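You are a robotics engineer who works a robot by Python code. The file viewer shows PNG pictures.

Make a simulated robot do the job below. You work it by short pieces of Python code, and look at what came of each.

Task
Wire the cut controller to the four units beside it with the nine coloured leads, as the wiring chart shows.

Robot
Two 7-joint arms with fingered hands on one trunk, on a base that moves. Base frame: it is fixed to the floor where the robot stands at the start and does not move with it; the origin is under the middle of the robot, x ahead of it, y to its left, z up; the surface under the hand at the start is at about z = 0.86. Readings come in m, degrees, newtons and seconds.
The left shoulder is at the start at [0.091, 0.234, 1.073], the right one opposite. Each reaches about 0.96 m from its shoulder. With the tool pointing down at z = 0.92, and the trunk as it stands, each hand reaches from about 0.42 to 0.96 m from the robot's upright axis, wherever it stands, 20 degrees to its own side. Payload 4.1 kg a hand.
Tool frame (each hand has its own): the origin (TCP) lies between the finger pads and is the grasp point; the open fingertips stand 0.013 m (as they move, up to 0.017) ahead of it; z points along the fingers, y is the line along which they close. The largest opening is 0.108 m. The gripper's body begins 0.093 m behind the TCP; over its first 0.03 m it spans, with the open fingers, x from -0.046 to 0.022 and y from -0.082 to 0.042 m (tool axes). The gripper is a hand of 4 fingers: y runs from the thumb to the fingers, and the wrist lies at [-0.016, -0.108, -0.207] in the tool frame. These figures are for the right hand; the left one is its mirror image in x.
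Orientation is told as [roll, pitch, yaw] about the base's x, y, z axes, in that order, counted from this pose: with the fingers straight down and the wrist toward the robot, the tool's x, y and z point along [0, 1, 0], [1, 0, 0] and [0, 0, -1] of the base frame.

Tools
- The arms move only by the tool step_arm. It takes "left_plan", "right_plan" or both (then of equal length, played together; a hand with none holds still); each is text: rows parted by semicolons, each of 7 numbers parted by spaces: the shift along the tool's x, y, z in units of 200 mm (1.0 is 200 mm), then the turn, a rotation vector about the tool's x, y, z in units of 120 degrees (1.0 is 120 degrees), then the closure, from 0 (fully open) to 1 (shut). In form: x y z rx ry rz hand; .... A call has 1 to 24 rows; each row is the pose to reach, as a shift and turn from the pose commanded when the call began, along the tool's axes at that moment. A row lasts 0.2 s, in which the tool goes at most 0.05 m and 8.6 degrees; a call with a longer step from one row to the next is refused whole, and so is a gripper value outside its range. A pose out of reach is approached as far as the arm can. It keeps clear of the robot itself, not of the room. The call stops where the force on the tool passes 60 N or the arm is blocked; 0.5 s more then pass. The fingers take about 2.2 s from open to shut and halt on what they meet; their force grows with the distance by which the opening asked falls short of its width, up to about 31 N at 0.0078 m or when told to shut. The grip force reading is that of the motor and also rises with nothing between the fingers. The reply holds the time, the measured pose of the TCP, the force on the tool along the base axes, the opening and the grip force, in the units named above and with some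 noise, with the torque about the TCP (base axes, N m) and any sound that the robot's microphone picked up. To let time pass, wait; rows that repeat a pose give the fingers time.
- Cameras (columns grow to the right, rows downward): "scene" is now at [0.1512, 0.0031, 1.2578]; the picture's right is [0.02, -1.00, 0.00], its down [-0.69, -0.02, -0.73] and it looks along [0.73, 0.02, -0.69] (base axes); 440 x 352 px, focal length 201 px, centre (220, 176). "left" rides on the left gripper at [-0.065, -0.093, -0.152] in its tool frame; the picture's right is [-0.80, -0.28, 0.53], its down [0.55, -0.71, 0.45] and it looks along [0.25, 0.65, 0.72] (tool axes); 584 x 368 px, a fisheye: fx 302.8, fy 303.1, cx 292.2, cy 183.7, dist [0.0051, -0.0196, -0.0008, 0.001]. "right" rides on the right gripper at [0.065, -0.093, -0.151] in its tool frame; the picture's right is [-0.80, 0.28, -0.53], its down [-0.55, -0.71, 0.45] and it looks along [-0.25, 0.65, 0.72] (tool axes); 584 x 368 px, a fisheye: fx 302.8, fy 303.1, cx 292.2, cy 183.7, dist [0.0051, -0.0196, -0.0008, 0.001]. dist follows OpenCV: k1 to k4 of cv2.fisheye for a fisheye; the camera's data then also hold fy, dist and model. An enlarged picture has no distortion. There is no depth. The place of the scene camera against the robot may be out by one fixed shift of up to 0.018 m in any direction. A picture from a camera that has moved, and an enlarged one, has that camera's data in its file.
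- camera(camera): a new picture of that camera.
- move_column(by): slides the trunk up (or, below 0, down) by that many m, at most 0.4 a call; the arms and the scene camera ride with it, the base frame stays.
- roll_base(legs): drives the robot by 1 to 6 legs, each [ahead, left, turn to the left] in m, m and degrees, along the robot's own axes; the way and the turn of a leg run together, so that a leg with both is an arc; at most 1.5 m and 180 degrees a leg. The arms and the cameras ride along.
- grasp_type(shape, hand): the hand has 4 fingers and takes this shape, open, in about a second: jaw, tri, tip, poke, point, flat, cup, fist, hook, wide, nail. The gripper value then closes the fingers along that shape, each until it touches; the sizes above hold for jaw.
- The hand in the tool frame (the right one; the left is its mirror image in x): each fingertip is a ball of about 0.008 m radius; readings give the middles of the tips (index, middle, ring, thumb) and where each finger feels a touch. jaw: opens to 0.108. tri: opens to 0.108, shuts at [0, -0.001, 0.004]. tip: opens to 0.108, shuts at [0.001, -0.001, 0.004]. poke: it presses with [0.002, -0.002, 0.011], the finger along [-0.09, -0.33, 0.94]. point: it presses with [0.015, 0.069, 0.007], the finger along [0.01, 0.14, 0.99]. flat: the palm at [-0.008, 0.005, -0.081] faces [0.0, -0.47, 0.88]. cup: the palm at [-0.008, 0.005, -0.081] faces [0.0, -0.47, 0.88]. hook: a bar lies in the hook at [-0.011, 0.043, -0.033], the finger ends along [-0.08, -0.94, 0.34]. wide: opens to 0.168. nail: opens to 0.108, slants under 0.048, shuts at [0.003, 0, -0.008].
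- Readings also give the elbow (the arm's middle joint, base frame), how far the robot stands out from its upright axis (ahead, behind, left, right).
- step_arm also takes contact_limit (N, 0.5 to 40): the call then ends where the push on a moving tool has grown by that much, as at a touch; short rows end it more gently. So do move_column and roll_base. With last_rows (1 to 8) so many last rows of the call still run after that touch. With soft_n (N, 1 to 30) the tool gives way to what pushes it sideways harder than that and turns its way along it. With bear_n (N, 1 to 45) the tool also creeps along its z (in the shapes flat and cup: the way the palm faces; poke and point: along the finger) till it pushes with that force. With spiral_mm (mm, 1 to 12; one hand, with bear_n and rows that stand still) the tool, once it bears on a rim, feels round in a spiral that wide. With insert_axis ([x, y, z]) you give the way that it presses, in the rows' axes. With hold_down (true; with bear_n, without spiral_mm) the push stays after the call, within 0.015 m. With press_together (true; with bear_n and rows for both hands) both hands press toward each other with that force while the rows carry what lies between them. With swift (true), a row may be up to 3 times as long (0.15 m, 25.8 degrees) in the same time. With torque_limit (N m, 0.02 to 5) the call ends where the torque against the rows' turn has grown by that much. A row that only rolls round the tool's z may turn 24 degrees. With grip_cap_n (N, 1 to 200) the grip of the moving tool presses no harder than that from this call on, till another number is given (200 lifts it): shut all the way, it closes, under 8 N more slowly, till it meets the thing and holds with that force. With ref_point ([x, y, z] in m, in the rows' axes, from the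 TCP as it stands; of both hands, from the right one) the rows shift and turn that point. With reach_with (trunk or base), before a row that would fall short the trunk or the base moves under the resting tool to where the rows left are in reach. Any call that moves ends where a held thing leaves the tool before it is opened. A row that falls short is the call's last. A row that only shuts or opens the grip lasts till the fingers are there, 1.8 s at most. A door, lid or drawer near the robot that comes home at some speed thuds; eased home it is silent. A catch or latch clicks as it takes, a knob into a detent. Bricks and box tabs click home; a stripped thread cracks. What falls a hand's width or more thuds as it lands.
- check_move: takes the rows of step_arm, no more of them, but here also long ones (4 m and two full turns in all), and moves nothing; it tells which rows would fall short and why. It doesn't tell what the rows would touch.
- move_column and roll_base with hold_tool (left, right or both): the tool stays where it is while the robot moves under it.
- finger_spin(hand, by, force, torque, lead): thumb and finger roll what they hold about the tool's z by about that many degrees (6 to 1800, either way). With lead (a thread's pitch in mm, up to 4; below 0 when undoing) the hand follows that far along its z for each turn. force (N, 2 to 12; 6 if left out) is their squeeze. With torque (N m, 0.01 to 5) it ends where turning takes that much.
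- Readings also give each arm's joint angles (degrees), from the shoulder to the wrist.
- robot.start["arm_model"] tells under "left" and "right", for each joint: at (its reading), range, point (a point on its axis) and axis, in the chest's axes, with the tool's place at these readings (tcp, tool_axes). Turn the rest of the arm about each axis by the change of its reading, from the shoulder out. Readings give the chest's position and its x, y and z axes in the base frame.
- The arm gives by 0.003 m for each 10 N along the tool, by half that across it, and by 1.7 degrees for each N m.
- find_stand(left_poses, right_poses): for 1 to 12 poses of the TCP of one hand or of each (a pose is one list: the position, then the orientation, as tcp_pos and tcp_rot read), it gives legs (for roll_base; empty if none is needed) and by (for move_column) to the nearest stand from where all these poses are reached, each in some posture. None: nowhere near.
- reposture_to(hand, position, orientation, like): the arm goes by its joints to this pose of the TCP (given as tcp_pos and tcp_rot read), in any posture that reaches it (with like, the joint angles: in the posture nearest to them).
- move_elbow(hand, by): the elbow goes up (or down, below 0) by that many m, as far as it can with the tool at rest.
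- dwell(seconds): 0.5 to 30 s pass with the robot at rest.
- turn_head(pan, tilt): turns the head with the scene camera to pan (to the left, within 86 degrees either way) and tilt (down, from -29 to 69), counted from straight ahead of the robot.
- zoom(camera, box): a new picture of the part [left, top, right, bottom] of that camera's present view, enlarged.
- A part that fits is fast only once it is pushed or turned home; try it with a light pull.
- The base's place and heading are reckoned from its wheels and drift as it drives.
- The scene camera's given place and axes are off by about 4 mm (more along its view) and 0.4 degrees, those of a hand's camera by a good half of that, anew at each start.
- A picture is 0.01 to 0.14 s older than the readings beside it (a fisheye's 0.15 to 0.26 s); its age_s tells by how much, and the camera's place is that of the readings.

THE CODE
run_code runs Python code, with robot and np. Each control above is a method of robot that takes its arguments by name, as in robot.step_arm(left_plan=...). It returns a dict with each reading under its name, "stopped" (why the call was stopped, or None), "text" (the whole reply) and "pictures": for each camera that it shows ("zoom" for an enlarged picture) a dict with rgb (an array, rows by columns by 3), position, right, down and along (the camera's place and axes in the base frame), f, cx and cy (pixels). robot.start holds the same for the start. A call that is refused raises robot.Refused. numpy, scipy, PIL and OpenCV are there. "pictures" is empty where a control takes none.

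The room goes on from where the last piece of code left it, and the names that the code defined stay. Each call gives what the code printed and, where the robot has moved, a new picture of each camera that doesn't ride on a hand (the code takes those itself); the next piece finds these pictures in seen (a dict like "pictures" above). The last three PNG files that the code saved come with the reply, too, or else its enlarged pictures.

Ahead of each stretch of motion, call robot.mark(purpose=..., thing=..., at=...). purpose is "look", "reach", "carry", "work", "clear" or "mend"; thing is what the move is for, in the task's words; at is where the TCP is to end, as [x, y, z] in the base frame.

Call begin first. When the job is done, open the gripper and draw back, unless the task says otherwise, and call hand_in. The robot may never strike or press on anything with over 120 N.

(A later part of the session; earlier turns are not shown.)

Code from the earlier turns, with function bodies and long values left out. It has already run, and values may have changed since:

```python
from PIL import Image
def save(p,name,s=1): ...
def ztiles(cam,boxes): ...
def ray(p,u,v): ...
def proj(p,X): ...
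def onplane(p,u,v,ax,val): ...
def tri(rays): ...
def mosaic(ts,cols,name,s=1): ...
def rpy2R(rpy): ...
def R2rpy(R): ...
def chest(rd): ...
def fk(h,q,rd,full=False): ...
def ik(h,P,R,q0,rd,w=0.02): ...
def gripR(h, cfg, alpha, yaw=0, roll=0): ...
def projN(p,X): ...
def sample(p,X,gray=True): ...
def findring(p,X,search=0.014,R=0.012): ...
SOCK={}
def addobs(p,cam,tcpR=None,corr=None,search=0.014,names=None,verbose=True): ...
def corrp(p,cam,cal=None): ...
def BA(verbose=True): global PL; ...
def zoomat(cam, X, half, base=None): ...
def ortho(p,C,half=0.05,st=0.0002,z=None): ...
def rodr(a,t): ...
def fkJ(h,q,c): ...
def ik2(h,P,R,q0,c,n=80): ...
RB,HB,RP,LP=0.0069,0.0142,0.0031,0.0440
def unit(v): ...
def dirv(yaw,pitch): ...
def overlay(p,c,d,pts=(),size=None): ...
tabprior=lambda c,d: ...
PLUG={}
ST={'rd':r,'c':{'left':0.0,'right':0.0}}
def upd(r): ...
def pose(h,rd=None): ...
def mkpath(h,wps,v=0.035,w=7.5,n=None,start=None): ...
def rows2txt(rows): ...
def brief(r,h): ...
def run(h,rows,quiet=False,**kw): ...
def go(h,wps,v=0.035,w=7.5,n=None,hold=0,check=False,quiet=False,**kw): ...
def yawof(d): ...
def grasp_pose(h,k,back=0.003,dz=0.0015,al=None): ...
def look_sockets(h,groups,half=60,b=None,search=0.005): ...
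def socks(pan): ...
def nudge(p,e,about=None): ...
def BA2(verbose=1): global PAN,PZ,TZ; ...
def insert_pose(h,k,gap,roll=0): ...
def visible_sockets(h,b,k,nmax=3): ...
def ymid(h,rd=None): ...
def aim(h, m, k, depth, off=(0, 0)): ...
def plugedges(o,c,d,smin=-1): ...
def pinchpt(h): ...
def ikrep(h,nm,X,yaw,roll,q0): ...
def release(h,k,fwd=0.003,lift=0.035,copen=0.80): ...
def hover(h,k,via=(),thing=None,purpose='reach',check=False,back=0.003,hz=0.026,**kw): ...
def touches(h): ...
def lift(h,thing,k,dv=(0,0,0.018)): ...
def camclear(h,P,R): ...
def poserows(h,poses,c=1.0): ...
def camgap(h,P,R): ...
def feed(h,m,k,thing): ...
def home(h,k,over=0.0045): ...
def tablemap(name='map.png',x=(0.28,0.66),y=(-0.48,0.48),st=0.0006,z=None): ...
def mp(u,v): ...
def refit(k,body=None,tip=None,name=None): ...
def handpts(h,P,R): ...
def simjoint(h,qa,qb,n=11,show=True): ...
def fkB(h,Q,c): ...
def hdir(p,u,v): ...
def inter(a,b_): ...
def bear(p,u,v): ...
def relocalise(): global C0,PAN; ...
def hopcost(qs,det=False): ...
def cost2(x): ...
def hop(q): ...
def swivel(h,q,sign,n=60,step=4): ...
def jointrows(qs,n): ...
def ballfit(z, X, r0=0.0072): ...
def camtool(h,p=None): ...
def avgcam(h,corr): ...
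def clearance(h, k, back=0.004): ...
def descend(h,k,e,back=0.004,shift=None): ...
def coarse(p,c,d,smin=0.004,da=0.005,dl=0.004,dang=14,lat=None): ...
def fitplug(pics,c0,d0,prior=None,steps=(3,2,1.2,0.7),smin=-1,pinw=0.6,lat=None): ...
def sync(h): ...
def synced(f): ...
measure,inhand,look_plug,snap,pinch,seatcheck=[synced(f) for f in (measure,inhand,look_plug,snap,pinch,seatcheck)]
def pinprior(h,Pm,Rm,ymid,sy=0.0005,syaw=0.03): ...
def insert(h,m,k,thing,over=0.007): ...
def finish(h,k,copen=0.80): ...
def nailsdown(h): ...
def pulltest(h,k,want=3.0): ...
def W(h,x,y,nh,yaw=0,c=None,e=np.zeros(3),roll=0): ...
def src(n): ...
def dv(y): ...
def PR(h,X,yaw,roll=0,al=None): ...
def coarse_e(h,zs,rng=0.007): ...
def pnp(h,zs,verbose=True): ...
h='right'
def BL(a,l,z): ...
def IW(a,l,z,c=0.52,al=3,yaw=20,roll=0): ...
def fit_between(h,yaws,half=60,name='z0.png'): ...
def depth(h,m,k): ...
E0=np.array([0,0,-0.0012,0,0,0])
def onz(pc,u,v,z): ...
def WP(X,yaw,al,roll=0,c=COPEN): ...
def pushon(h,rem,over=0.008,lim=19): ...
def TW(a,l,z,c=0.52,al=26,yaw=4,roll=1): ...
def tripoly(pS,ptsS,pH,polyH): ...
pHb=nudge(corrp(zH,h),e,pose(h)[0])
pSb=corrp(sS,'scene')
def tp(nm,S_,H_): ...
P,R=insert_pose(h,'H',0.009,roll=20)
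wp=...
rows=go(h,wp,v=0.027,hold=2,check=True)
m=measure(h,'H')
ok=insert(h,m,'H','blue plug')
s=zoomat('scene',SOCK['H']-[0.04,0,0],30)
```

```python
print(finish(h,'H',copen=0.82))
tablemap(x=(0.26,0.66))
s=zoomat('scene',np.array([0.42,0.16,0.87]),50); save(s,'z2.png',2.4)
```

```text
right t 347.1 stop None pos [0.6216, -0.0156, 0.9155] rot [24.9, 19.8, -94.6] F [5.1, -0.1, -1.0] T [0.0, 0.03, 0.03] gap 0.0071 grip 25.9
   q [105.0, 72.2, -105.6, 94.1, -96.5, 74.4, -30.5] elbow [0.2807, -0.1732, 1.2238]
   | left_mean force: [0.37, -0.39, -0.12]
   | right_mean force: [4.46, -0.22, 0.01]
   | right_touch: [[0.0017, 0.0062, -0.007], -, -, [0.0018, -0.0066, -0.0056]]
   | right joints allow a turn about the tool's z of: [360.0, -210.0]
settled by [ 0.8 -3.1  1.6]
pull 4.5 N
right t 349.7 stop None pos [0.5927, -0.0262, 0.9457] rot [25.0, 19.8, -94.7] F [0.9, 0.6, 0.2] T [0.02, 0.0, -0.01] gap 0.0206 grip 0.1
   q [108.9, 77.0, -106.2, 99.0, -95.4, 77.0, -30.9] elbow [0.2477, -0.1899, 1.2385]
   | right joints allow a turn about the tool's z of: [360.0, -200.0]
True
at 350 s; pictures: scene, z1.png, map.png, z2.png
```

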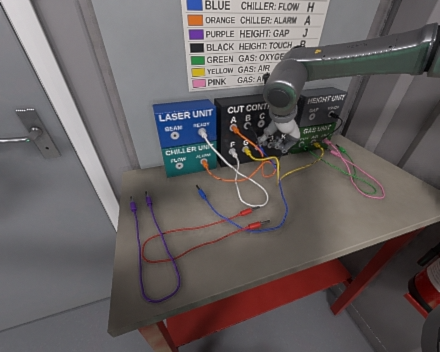

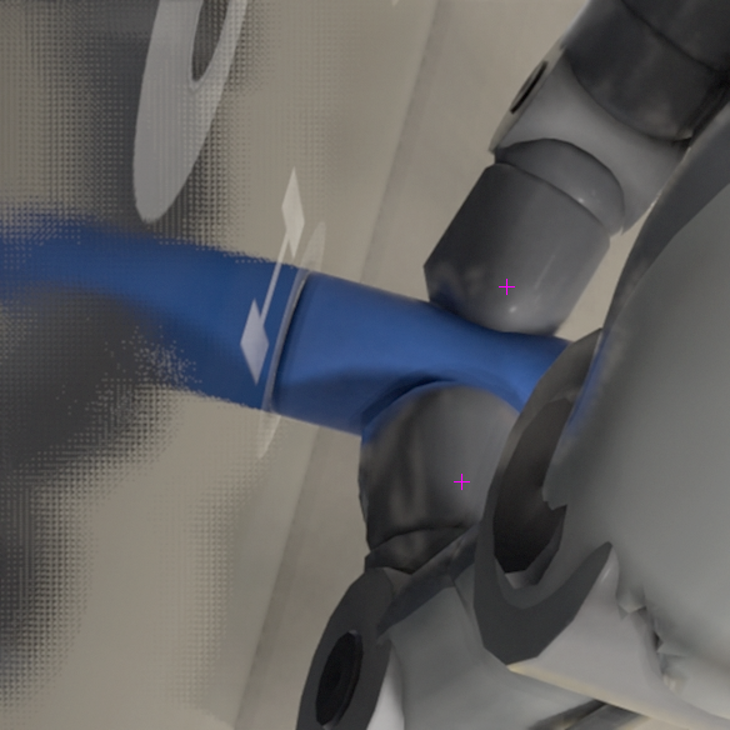

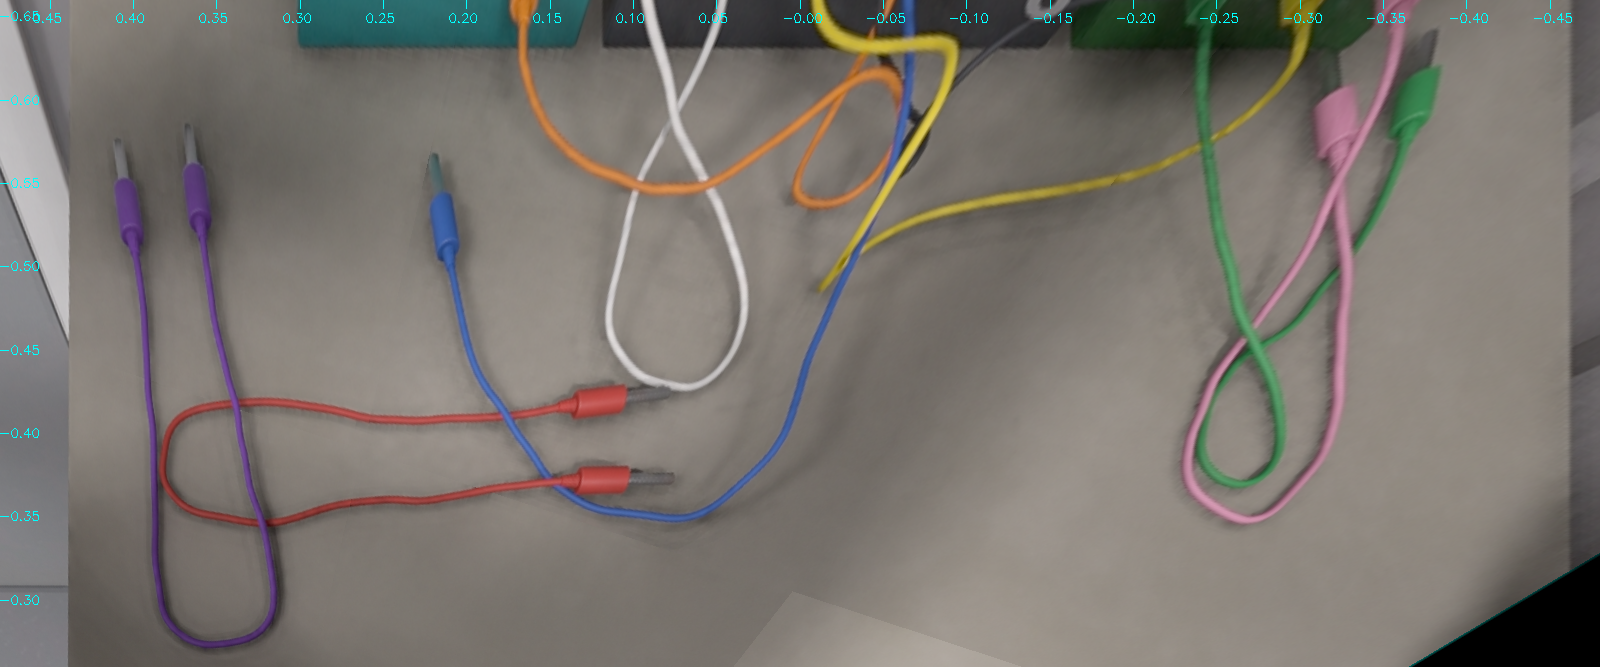

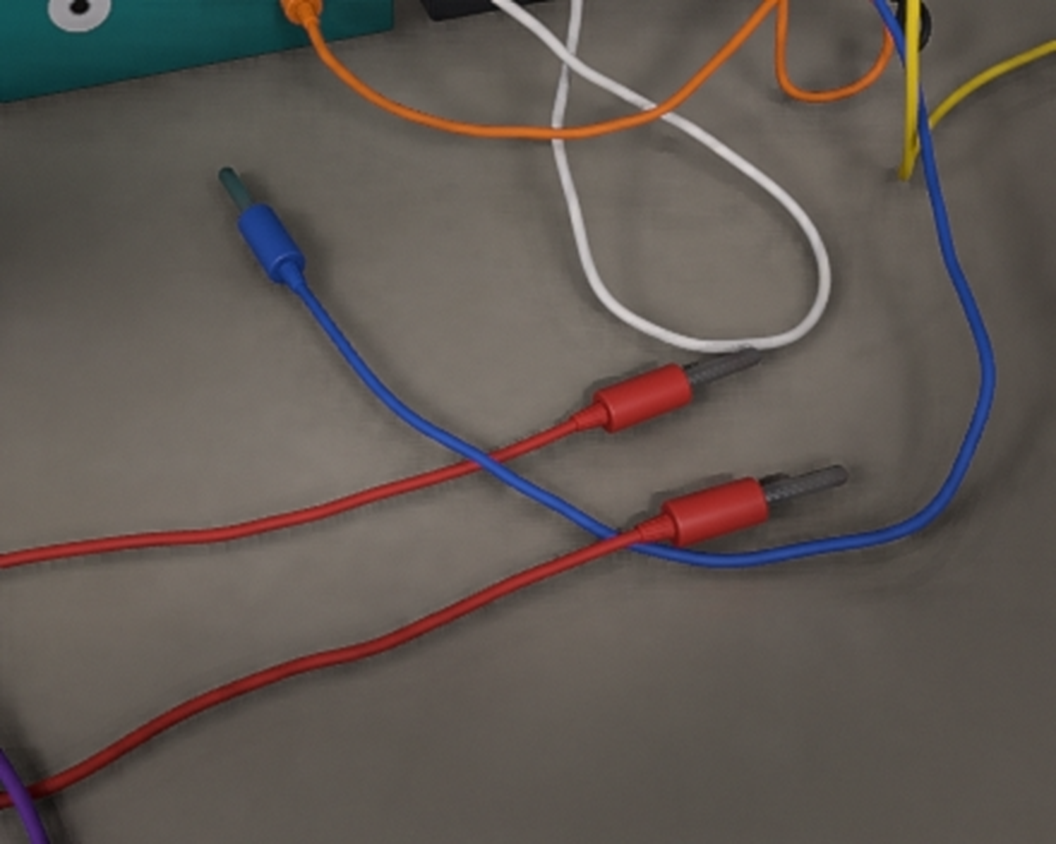

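```python
AL=19; sync(h)
ims=[refit('redF'),refit('redN'),refit('blueR',(443,223),(434,155))]; mosaic(ims,3,'z2.png',1.2)
via=[WP([0.588,-0.05,1.0],-5,24,14),WP([0.545,-0.01,1.035],-22,22,6),WP([0.45,0.09,1.0],-62,20,0)]
rows=hover(h,'redF',via=via,back=0.005,check=True)
assert len(rows)<=24
r=hover(h,'redF',via=via,thing='red plug',back=0.005)
e,b=look_plug(h,'redF',name='z0.png',usepnp=False); save(b,'z1.png',1.5)
```

```text
settled by [ 0.7 -1.4  1.4]
redF [0.4192 0.1214 0.868 ] -80.7 54 shift [-0.2  0.  -0. ]
redN [0.3721 0.1196 0.8681] -86.5 54 shift [-0.1 -0.2  0.1]
blueR [0.5238 0.2135 0.868 ] 8.6 77 shift [  3.  -15.2   0. ]
17 rows: every row is in reach
right fingertips at the last pose, as now bent (base frame): [[0.399, 0.125, 0.895], [0.417, 0.154, 0.932], [0.418, 0.173, 0.935], [0.435, 0.132, 0.896]]
right t 353.2 stop None pos [0.4164, 0.1268, 0.8874] rot [19.2, -0.2, -170.7] F [-0.5, -0.4, 0.0] T [0.0, -0.02, -0.01] gap 0.0234 grip 0.1
   q [112.9, 46.0, -122.3, 97.1, -47.0, 92.9, 46.5] elbow [0.3653, -0.0235, 1.2498]
   | left_mean force: [-0.15, -0.21, 0.17]
   | right_mean force: [0.63, -0.13, -0.49]
   | right joints allow a turn about the tool's z of: [120.0, -230.0]
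settled by [ 0.8 -1.7  1.7]
redF moved mm [ 1.  -4.2  0.1] yaw -80.7 -> -83.3 n 45
at 353 s; pictures: scene, z2.png, z0.png, z1.png
```

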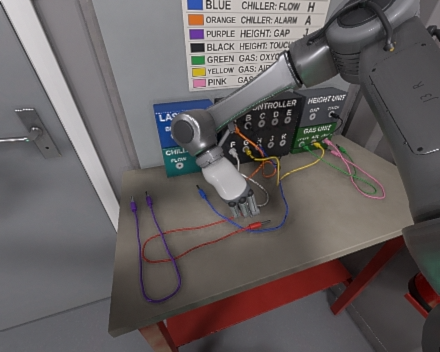

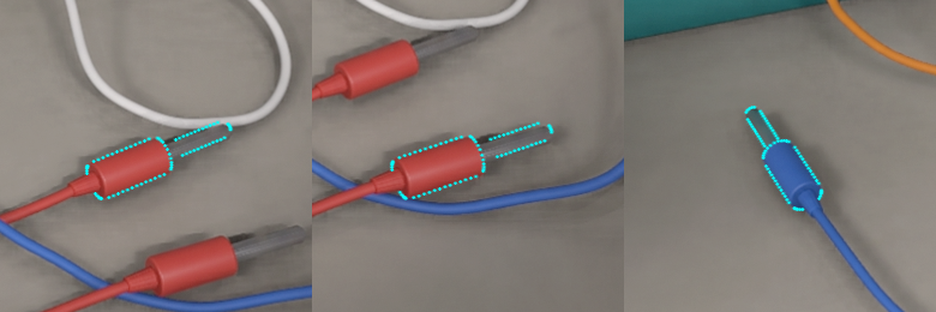

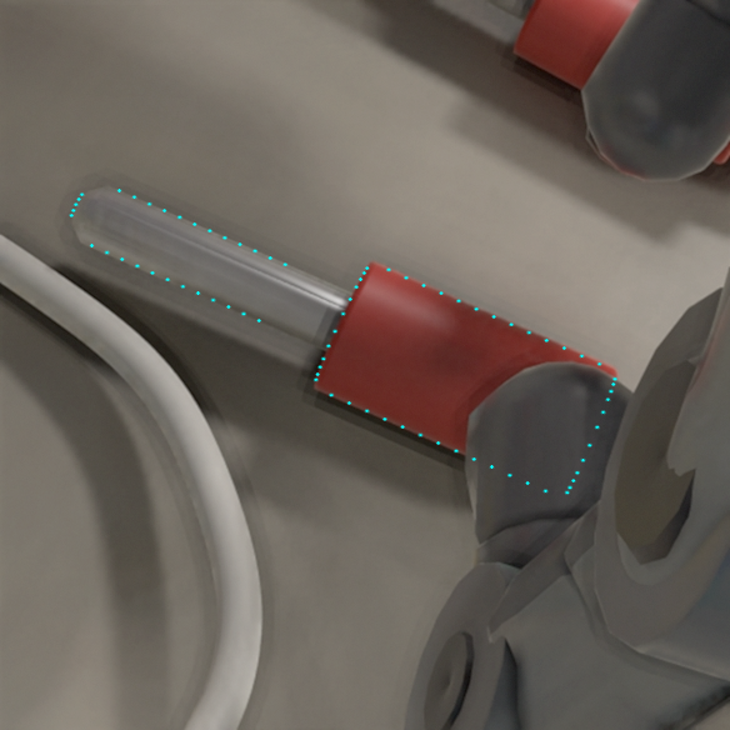

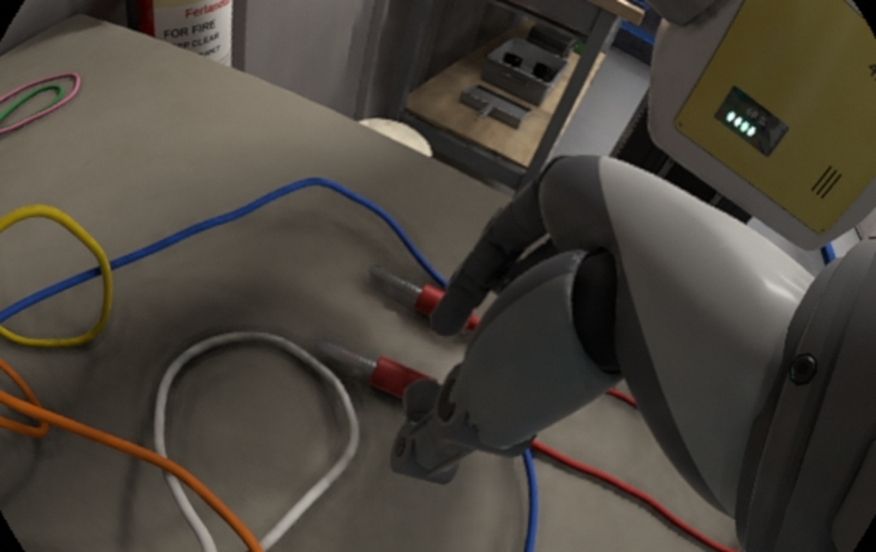

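```python
r=descend(h,'redF',E0,back=0.006,shift=0.006); print(nailsdown(h))
if nailsdown(h):
    r=pinch(h); lift(h,'red plug','C',dv=(-0.002,0,0.02))
else: snap(h,'z0.png')
s=zoomat('scene',np.array([0.42,0.14,0.87]),36); save(s,'z2.png',2)
```

```text
shift 6.0 mm
xy error [ 0.6 -2.   0. ]
right t 356.2 stop None pos [0.4247, 0.1231, 0.8607] rot [18.9, -0.4, -173.4] F [-0.1, -0.3, 3.7] T [0.0, -0.08, 0.02] gap 0.0234 grip 0.0
   q [109.8, 45.3, -122.9, 94.7, -47.3, 91.0, 46.8] elbow [0.3767, -0.0251, 1.2288]
   | left_mean force: [-0.19, -0.24, -0.02]
   | right_mean force: [-0.21, 0.03, 1.97]
   | right_touch: [[-0.0029, 0.0151, -0.0014], -, -, [-0.0048, -0.0136, -0.0011]]
   | right joints allow a turn about the tool's z of: [110.0, -220.0]
True
settled by [ 1.5 -1.8  1.9]
before pinch: centre ahead 4.1 mm, lateral 5.1, yaw diff -0.0, n 45
right t 358.0 stop None pos [0.4251, 0.1237, 0.8611] rot [19.0, -0.3, -173.4] F [0.9, -0.7, 2.1] T [0.02, -0.04, -0.03] gap 0.0109 grip 4.6
   q [109.7, 45.2, -122.8, 94.7, -47.3, 90.9, 47.0] elbow [0.3766, -0.0273, 1.2279]
   | left_mean force: [0.06, -0.11, -0.03]
   | right_mean force: [-0.24, -0.52, 2.75]
   | right_touch: [[0.0022, 0.0069, -0.0083], -, -, [0.0004, -0.0081, -0.0053]]
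   | right joints allow a turn about the tool's z of: [110.0, -220.0]
right t 359.4 stop None pos [0.4235, 0.1227, 0.8797] rot [18.9, -0.3, -173.4] F [-0.3, 0.1, -0.3] T [0.0, 0.01, -0.02] gap 0.0085 grip 11.1
   q [111.4, 46.4, -122.2, 95.5, -46.6, 92.6, 47.2] elbow [0.3689, -0.0277, 1.2428]
   | right_touch: [[0.0015, 0.0073, -0.0069], -, -, [0.0016, -0.0059, -0.0077]]
   | right joints allow a turn about the tool's z of: [120.0, -230.0]
settled by [-0.9 -0.3  2.9]
held: ahead of pinch 4.5, below 2.2 mm, alpha 18.8, yaw -1.2, n 36 tips [ 0.0029  0.0117 -0.0088] [ 0.0016 -0.0117 -0.0085]
at 360 s; pictures: scene, z1.png, z0.png, z2.png
```

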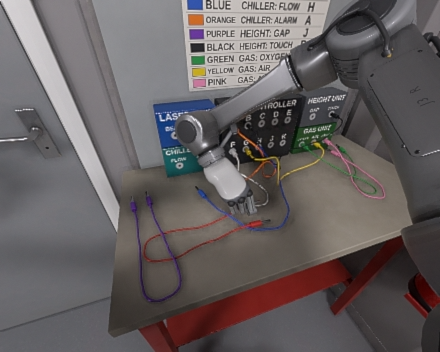

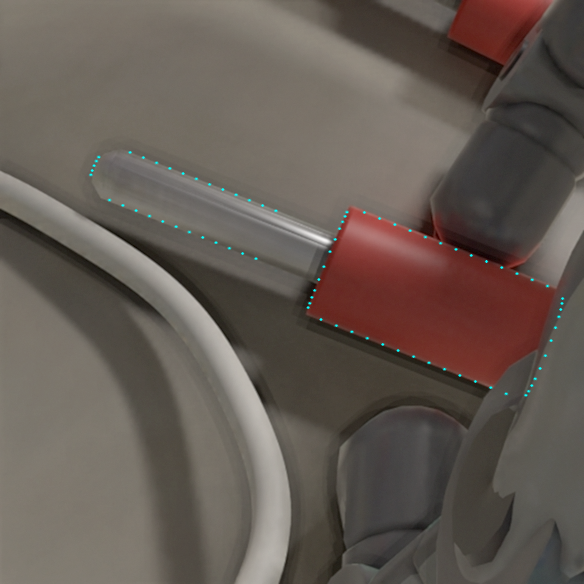

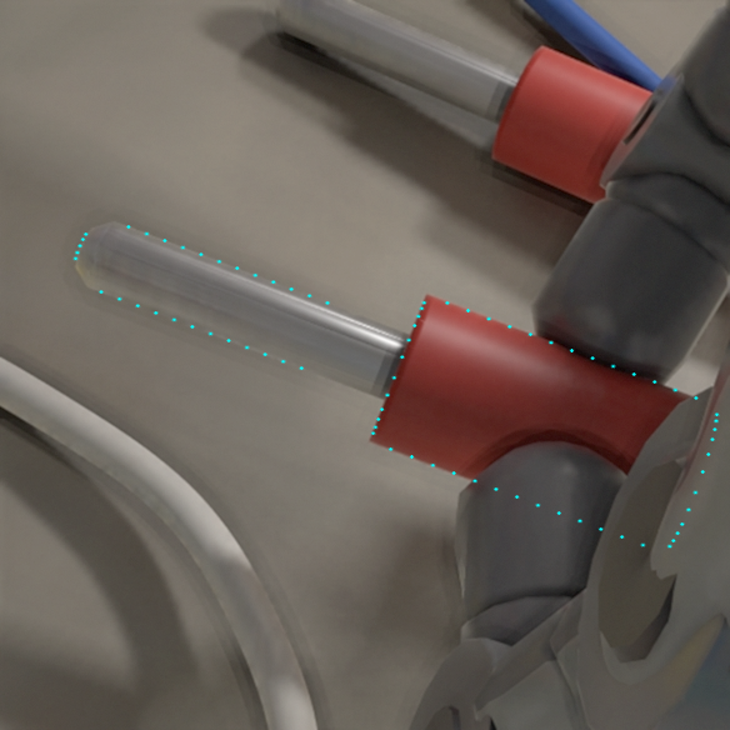

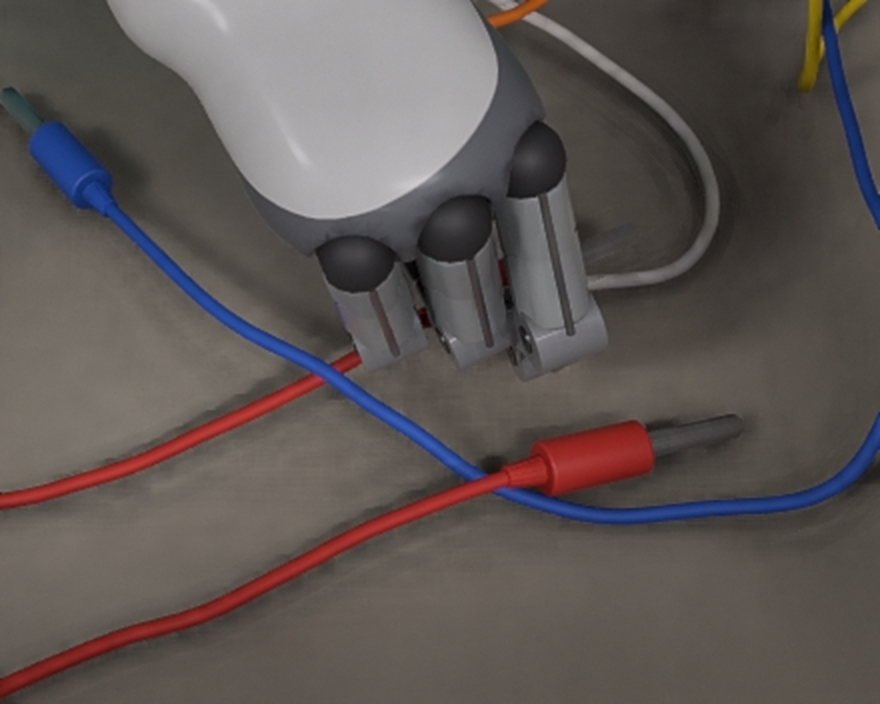

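```python
PLUG.pop('redF',None); sync(h)
P,R=insert_pose(h,'C',0.009,roll=20); print(P,R2rpy(R))
wp=[PR(h,[0.425,0.085,0.935],-70,2),PR(h,[0.455,0.02,1.0],-38,9),PR(h,[0.535,-0.022,1.018],-6,18),(P,R,1.0)]
rows=go(h,wp,v=0.022,hold=2,check=True); assert len(rows)<=24
r=go(h,wp,v=0.022,hold=2)
m=measure(h,'C'); camclear(h,*aim(h,m,'C',0.03))
s=zoomat('scene',np.array([0.46,0.12,0.90]),75); save(s,'z2.png',2.4)
```

```text
[ 0.5814 -0.016   0.9998] [ 18.3629  19.9935 -91.2378]
18 rows: every row is in reach
right fingertips at the last pose, as now bent (base frame): [[0.582, -0.029, 1.001], [0.552, -0.031, 1.052], [0.533, -0.029, 1.054], [0.581, -0.007, 1.01]]
right t 363.8 stop None pos [0.5815, -0.015, 0.9965] rot [18.4, 20.3, -91.2] F [-1.3, 0.2, 0.3] T [-0.03, -0.05, -0.03] gap 0.0084 grip 26.5
   q [119.1, 76.3, -113.4, 94.7, -84.4, 79.5, -44.2] elbow [0.2381, -0.1777, 1.2748]
   | left_mean force: [-0.1, 0.4, -0.06]
   | right_mean force: [0.21, 0.11, -0.44]
   | right_touch: [[0.0025, 0.0079, -0.0065], -, -, [0.0027, -0.0064, -0.0081]]
   | right joints allow a turn about the tool's z of: [360.0, -90.0]
settled by [ 0.3 -2.6  3.6]
coarse [-2.   1.5 -3. ]
pnp [('C', 71), ('J', 72), ('D', 72), ('J', 64), ('K', 72), ('E', 72), ('C', 70), ('D', 41), ('J', 72), ('K', 45)] [-2.38  1.59 -2.67  2.55 -1.52  2.01] res 0.9
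tool (array([ 0.0058, -0.0001, -0.0046]), array([ 0.9519, -0.0133,  0.3061])) n 45 | tip-socket mm [-10.88  -0.53  -2.25] yaw,pitch -0.6 0.87
camera housing: gap to panel -16.3 mm, lowest z 1.182, optical centre gap -1.4
at 364 s; pictures: scene, z0.png, z2.png
```

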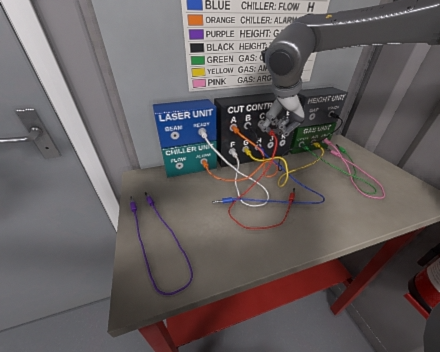

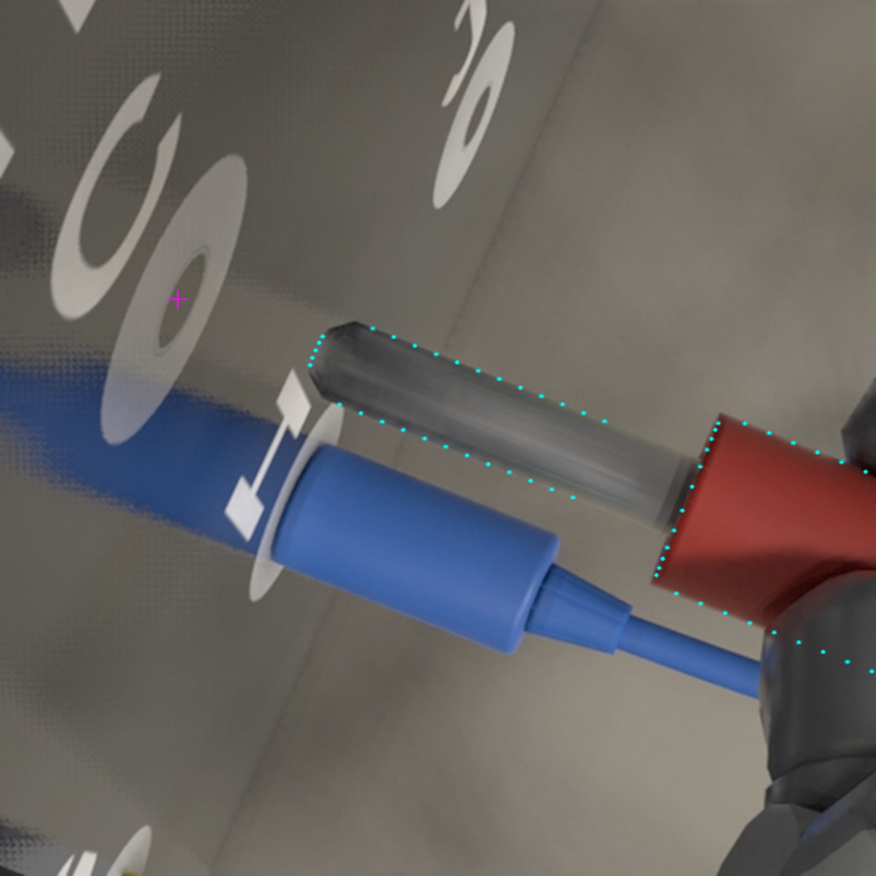

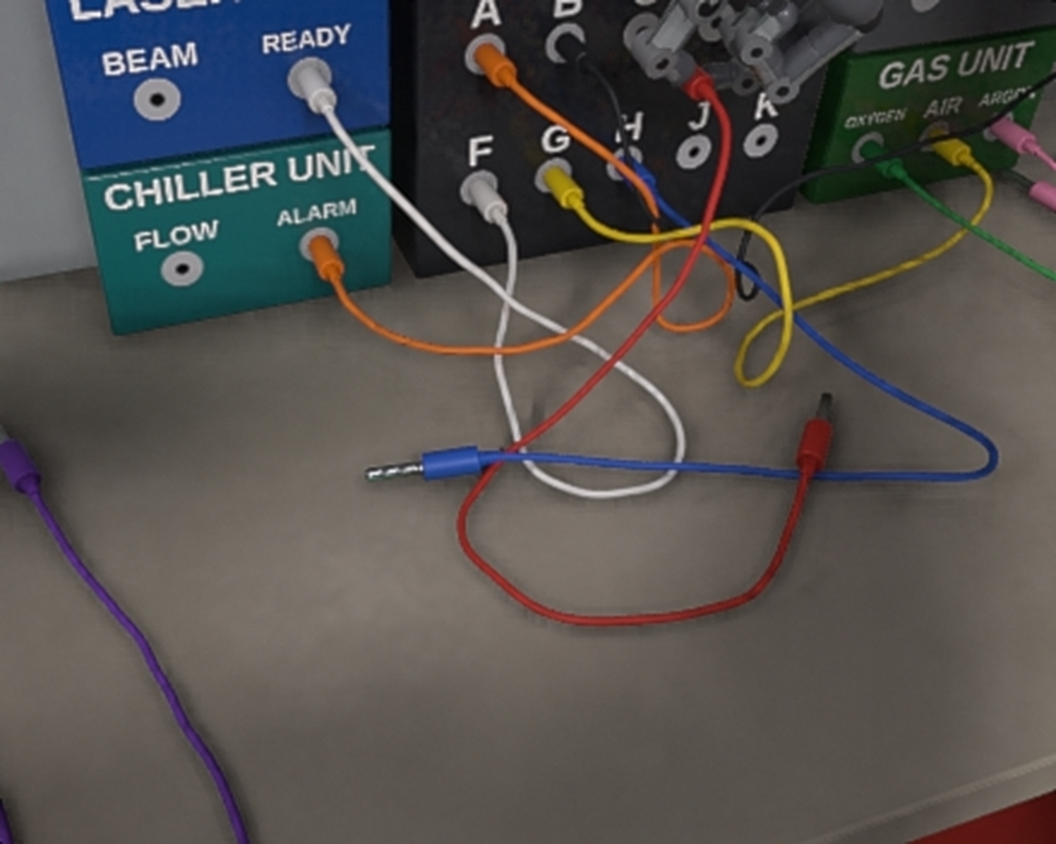

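```python
ok=insert(h,m,'C','red plug'); print(ok); depth(h,m,'C')
s=zoomat('scene',SOCK['C']-[0.03,0,0],24); save(s,'z2.png',2)
```

```text
right t 366.1 stop None pos [0.6031, -0.0149, 1.0] rot [17.9, 20.3, -91.1] F [-4.1, 0.4, 0.0] T [0.0, 0.01, -0.03] gap 0.0081 grip 26.1
   q [117.6, 73.8, -112.6, 89.4, -83.2, 79.5, -47.6] elbow [0.255, -0.1649, 1.2712]
   | right_touch: [[0.0018, 0.0072, -0.007], -, -, [0.0017, -0.0052, -0.0069]]
   | right joints allow a turn about the tool's z of: [250.0, -90.0]
depth by readings 10.5 mm
lean 0.0 cam gap 50.0
right t 368.9 stop stopped in row 11 (right hand): the force on the tool changed by as much as was asked; the commanded pose now lies on the row's line, as far along as the tool got pos [0.6235, -0.0152, 1.0] rot [17.5, 19.9, -91.1] F [-7.3, -1.6, 1.1] T [0.0, -0.05, 0.0] gap 0.0081 grip 26.0
   q [116.1, 71.1, -111.9, 84.7, -82.8, 79.7, -49.9] elbow [0.2699, -0.1523, 1.2671]
   | left_mean force: [0.9, 0.12, -0.17]
   | right_mean force: [-18.69, -0.68, -1.07]
   | right_touch: [[0.0014, 0.0078, -0.0063], -, -, [0.0015, -0.0051, -0.0064]]
   | right joints allow a turn about the tool's z of: [260.0, -90.0]
   | heard: snap
   | stopped in row 11 (right hand): the force on the tool changed by as much as was asked; the commanded pose now lies on the row's line, as far along as the tool got
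settled by [ 0.  -0.4  2.1]
True
depth est [31.   1.8 -1. ]
at 369 s; pictures: scene, z0.png, z2.png
```

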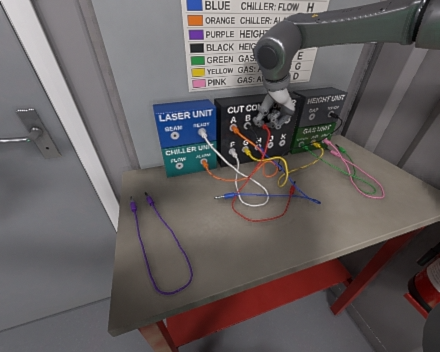

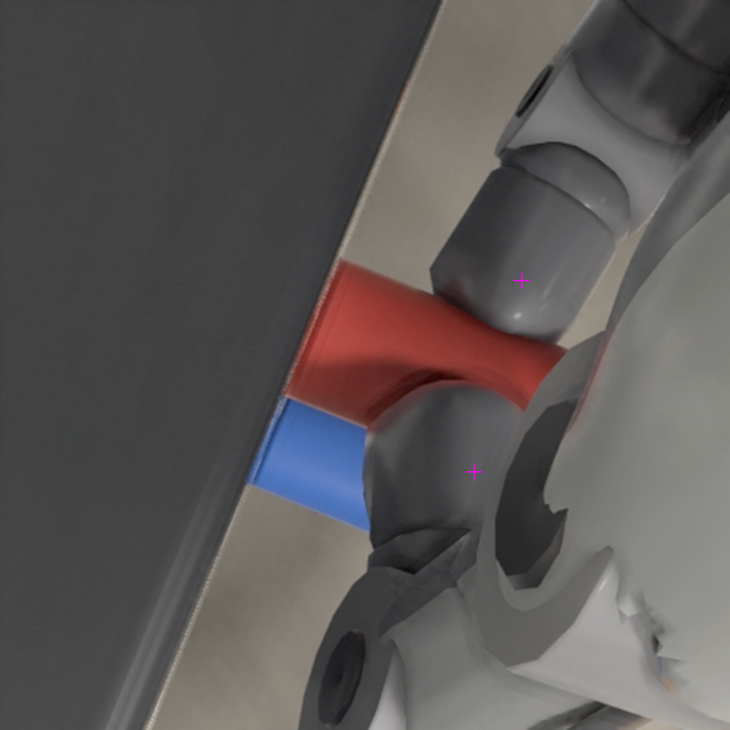

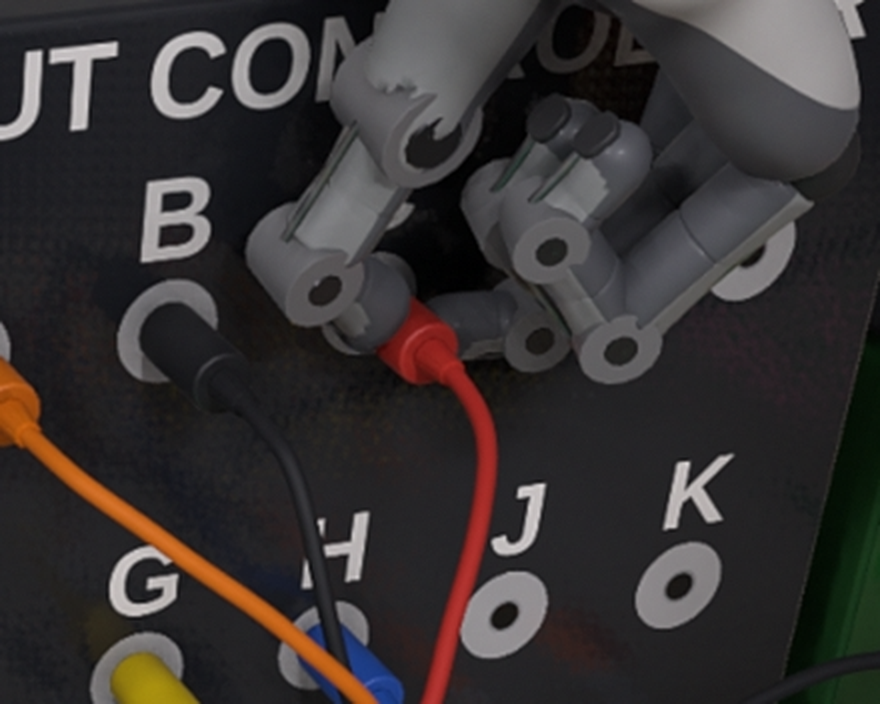

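```python
print(finish(h,'C',copen=0.82))
tablemap(x=(0.26,0.66))
s=zoomat('scene',np.array([0.44,0.06,0.88]),55); save(s,'z2.png',2.6)
sync(h); bH=robot.camera(camera=h)['pictures'][h]; im=(255*(np.asarray(bH['rgb'])/255.)**0.7).astype(np.uint8); Image.fromarray(im).resize((584*2,368*2),Image.LANCZOS).save('z1.png')
```

```text
right t 370.7 stop None pos [0.6219, -0.0158, 0.9989] rot [17.5, 19.9, -91.0] F [5.8, -0.1, 1.9] T [-0.02, 0.05, 0.01] gap 0.0081 grip 25.5
   q [116.3, 71.6, -111.9, 85.4, -83.0, 79.7, -49.7] elbow [0.2657, -0.1575, 1.269]
   | left_mean force: [-0.05, 0.18, -0.35]
   | right_mean force: [5.4, -1.07, 1.68]
   | right_touch: [[0.0011, 0.0076, -0.0068], -, -, [0.002, -0.0051, -0.0066]]
   | right joints allow a turn about the tool's z of: [360.0, -90.0]
settled by [ 1.4 -1.   2.9]
pull 5.4 N
right t 373.3 stop None pos [0.5968, -0.0268, 1.0309] rot [17.5, 19.9, -90.9] F [0.5, 0.4, -0.1] T [0.01, -0.01, 0.03] gap 0.02 grip 0.0
   q [119.5, 75.6, -111.0, 88.3, -82.8, 83.4, -50.7] elbow [0.2415, -0.1688, 1.2755]
   | right joints allow a turn about the tool's z of: [250.0, -90.0]
True
settled by [ 0.6 -2.5  0.5]
at 373 s; pictures: scene, map.png, z2.png, z1.png
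```

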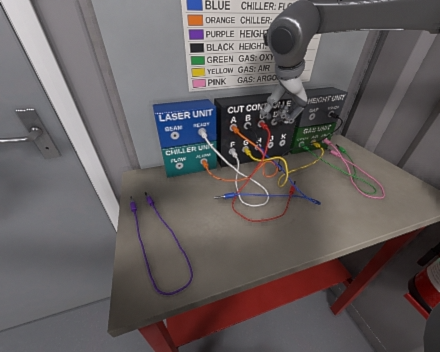

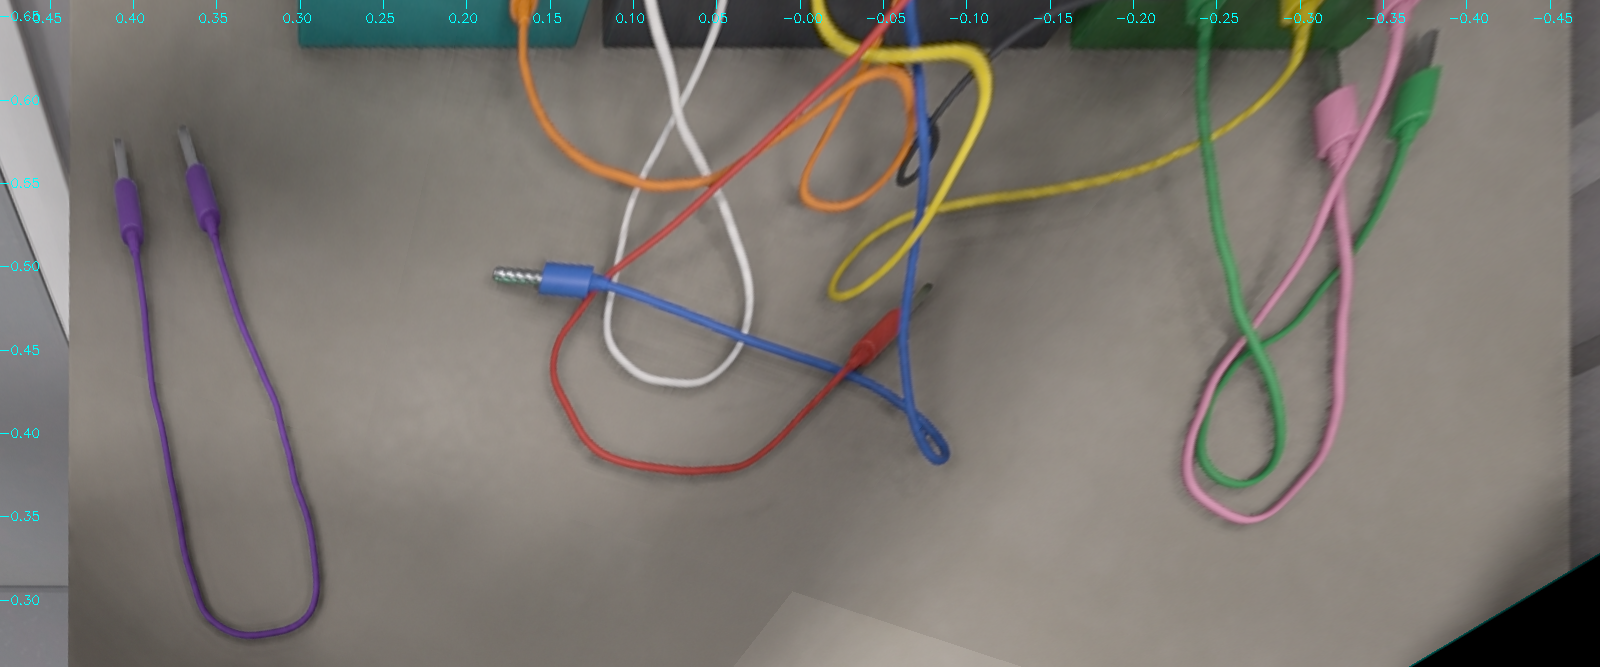

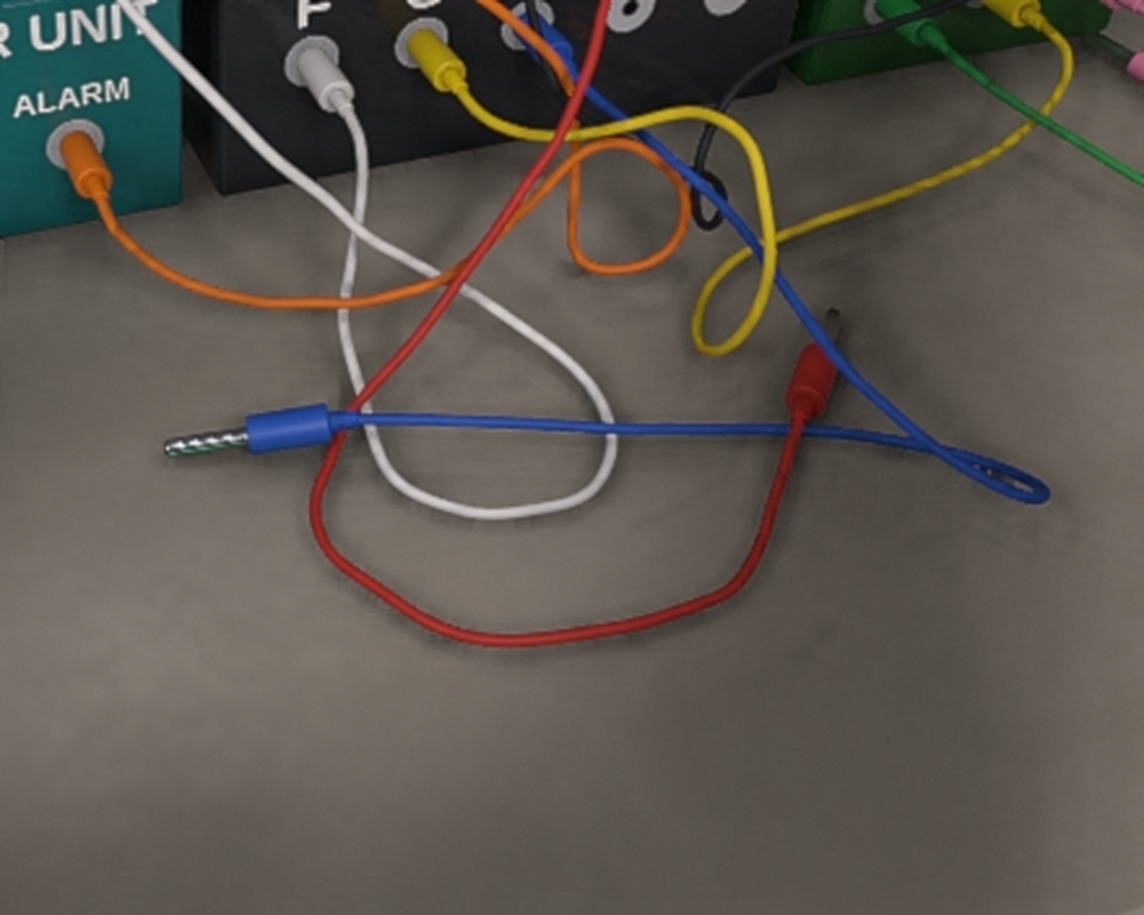

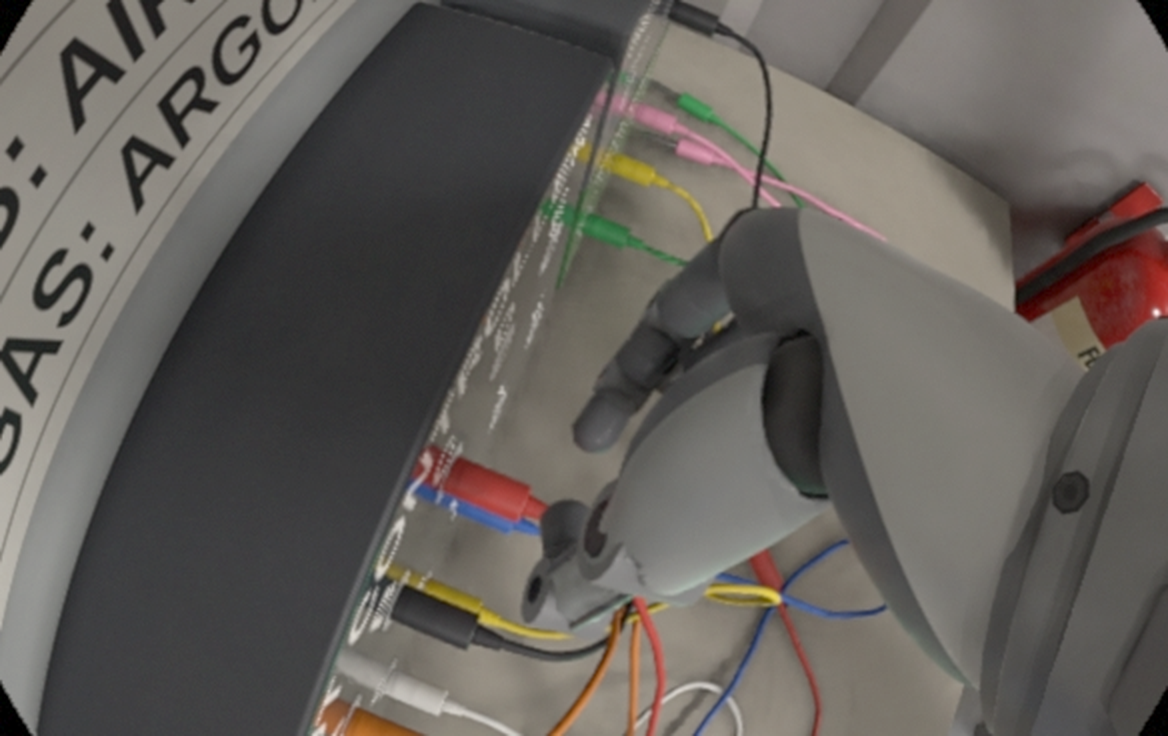

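```python
z=corrp(zoomat('scene',np.array([0.48,0.15,0.875]),20),'scene'); o=z['position']
Xc=mp(567,280); Xt=mp(494,275); ims=[]
def along_ray(X,zz): return o+(X-o)*(zz-o[2])/(X[2]-o[2])
for zc,zt in ((0.869,0.866),(0.878,0.865),(0.888,0.866),(0.89,0.885)):
    c=along_ray(Xc,zc); d=unit(along_ray(Xt,zt)-c)
    c2,d2,n=fitplug([z],c,d,lambda c_,d_:[(c_[2]-zc)/0.02,(d_[2]-d[2])/0.3],steps=(4,3,2,1.2,0.7))
    print(zc,zt,'len',round(np.linalg.norm(along_ray(Xt,zt)-c),4),'->',np.round(c2,4),'yaw',round(yawof(d2),1),'pitch',round(np.degrees(np.arcsin(d2[2])),1),'tip z',round((c2+LP*d2)[2],4),n)
    ims.append(overlay(z,c2,d2))
mosaic(ims,2,'z0.png',1.3)
im=(255*(np.asarray(z['rgb'])/255.)**0.8).astype(np.uint8); Image.fromarray(im).resize((1100,880),Image.LANCZOS).save('z2.png')
C0=chest(ST['rd'])[0]; q=np.array(ST['rd']['right_joint angles']); AL=24
for X,yw in (([0.54,0.03,1.04],20),([0.49,0.11,1.0],55),([0.48,0.145,0.93],80),([0.48,0.145,0.87],88)): q=ikrep(h,'b',X,yw,0,q)
```

```text
0.869 0.866 len 0.0433 -> [0.4956 0.1392 0.8646] yaw 69.3 pitch -13.9 tip z 0.854 63
0.878 0.865 len 0.044 -> [0.4959 0.139  0.8643] yaw 69.3 pitch -13.9 tip z 0.8537 71
0.888 0.866 len 0.0483 -> [0.4989 0.1377 0.8612] yaw 60.3 pitch -21.5 tip z 0.8451 64
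0.89 0.885 len 0.041 -> [0.4944 0.1398 0.8657] yaw 80.6 pitch -3.3 tip z 0.8632 56
right b roll 0 [ 125.   76. -109.  113. -102.   85.  -45.] err 0.0 margin 30 elbow [ 0.23 -0.17  1.3 ] wrist [0.41 0.1  1.21]
right b roll 0 [ 119.   82. -102.  127. -107.   67.  -62.] err 0.0 margin 17 elbow [ 0.21 -0.2   1.27] wrist [0.35 0.09 1.17]
right b roll 0 [ 106.   82. -101.  128. -114.   46.  -80.] err 0.0 margin 16 elbow [ 0.23 -0.21  1.23] wrist [0.36 0.07 1.1 ]
right b roll 0 [  95.   81.  -99.  126. -120.   39.  -86.] err 0.0 margin 18 elbow [ 0.24 -0.22  1.19] wrist [0.37 0.05 1.04]
at 373 s; pictures: z0.png, z2.png
```

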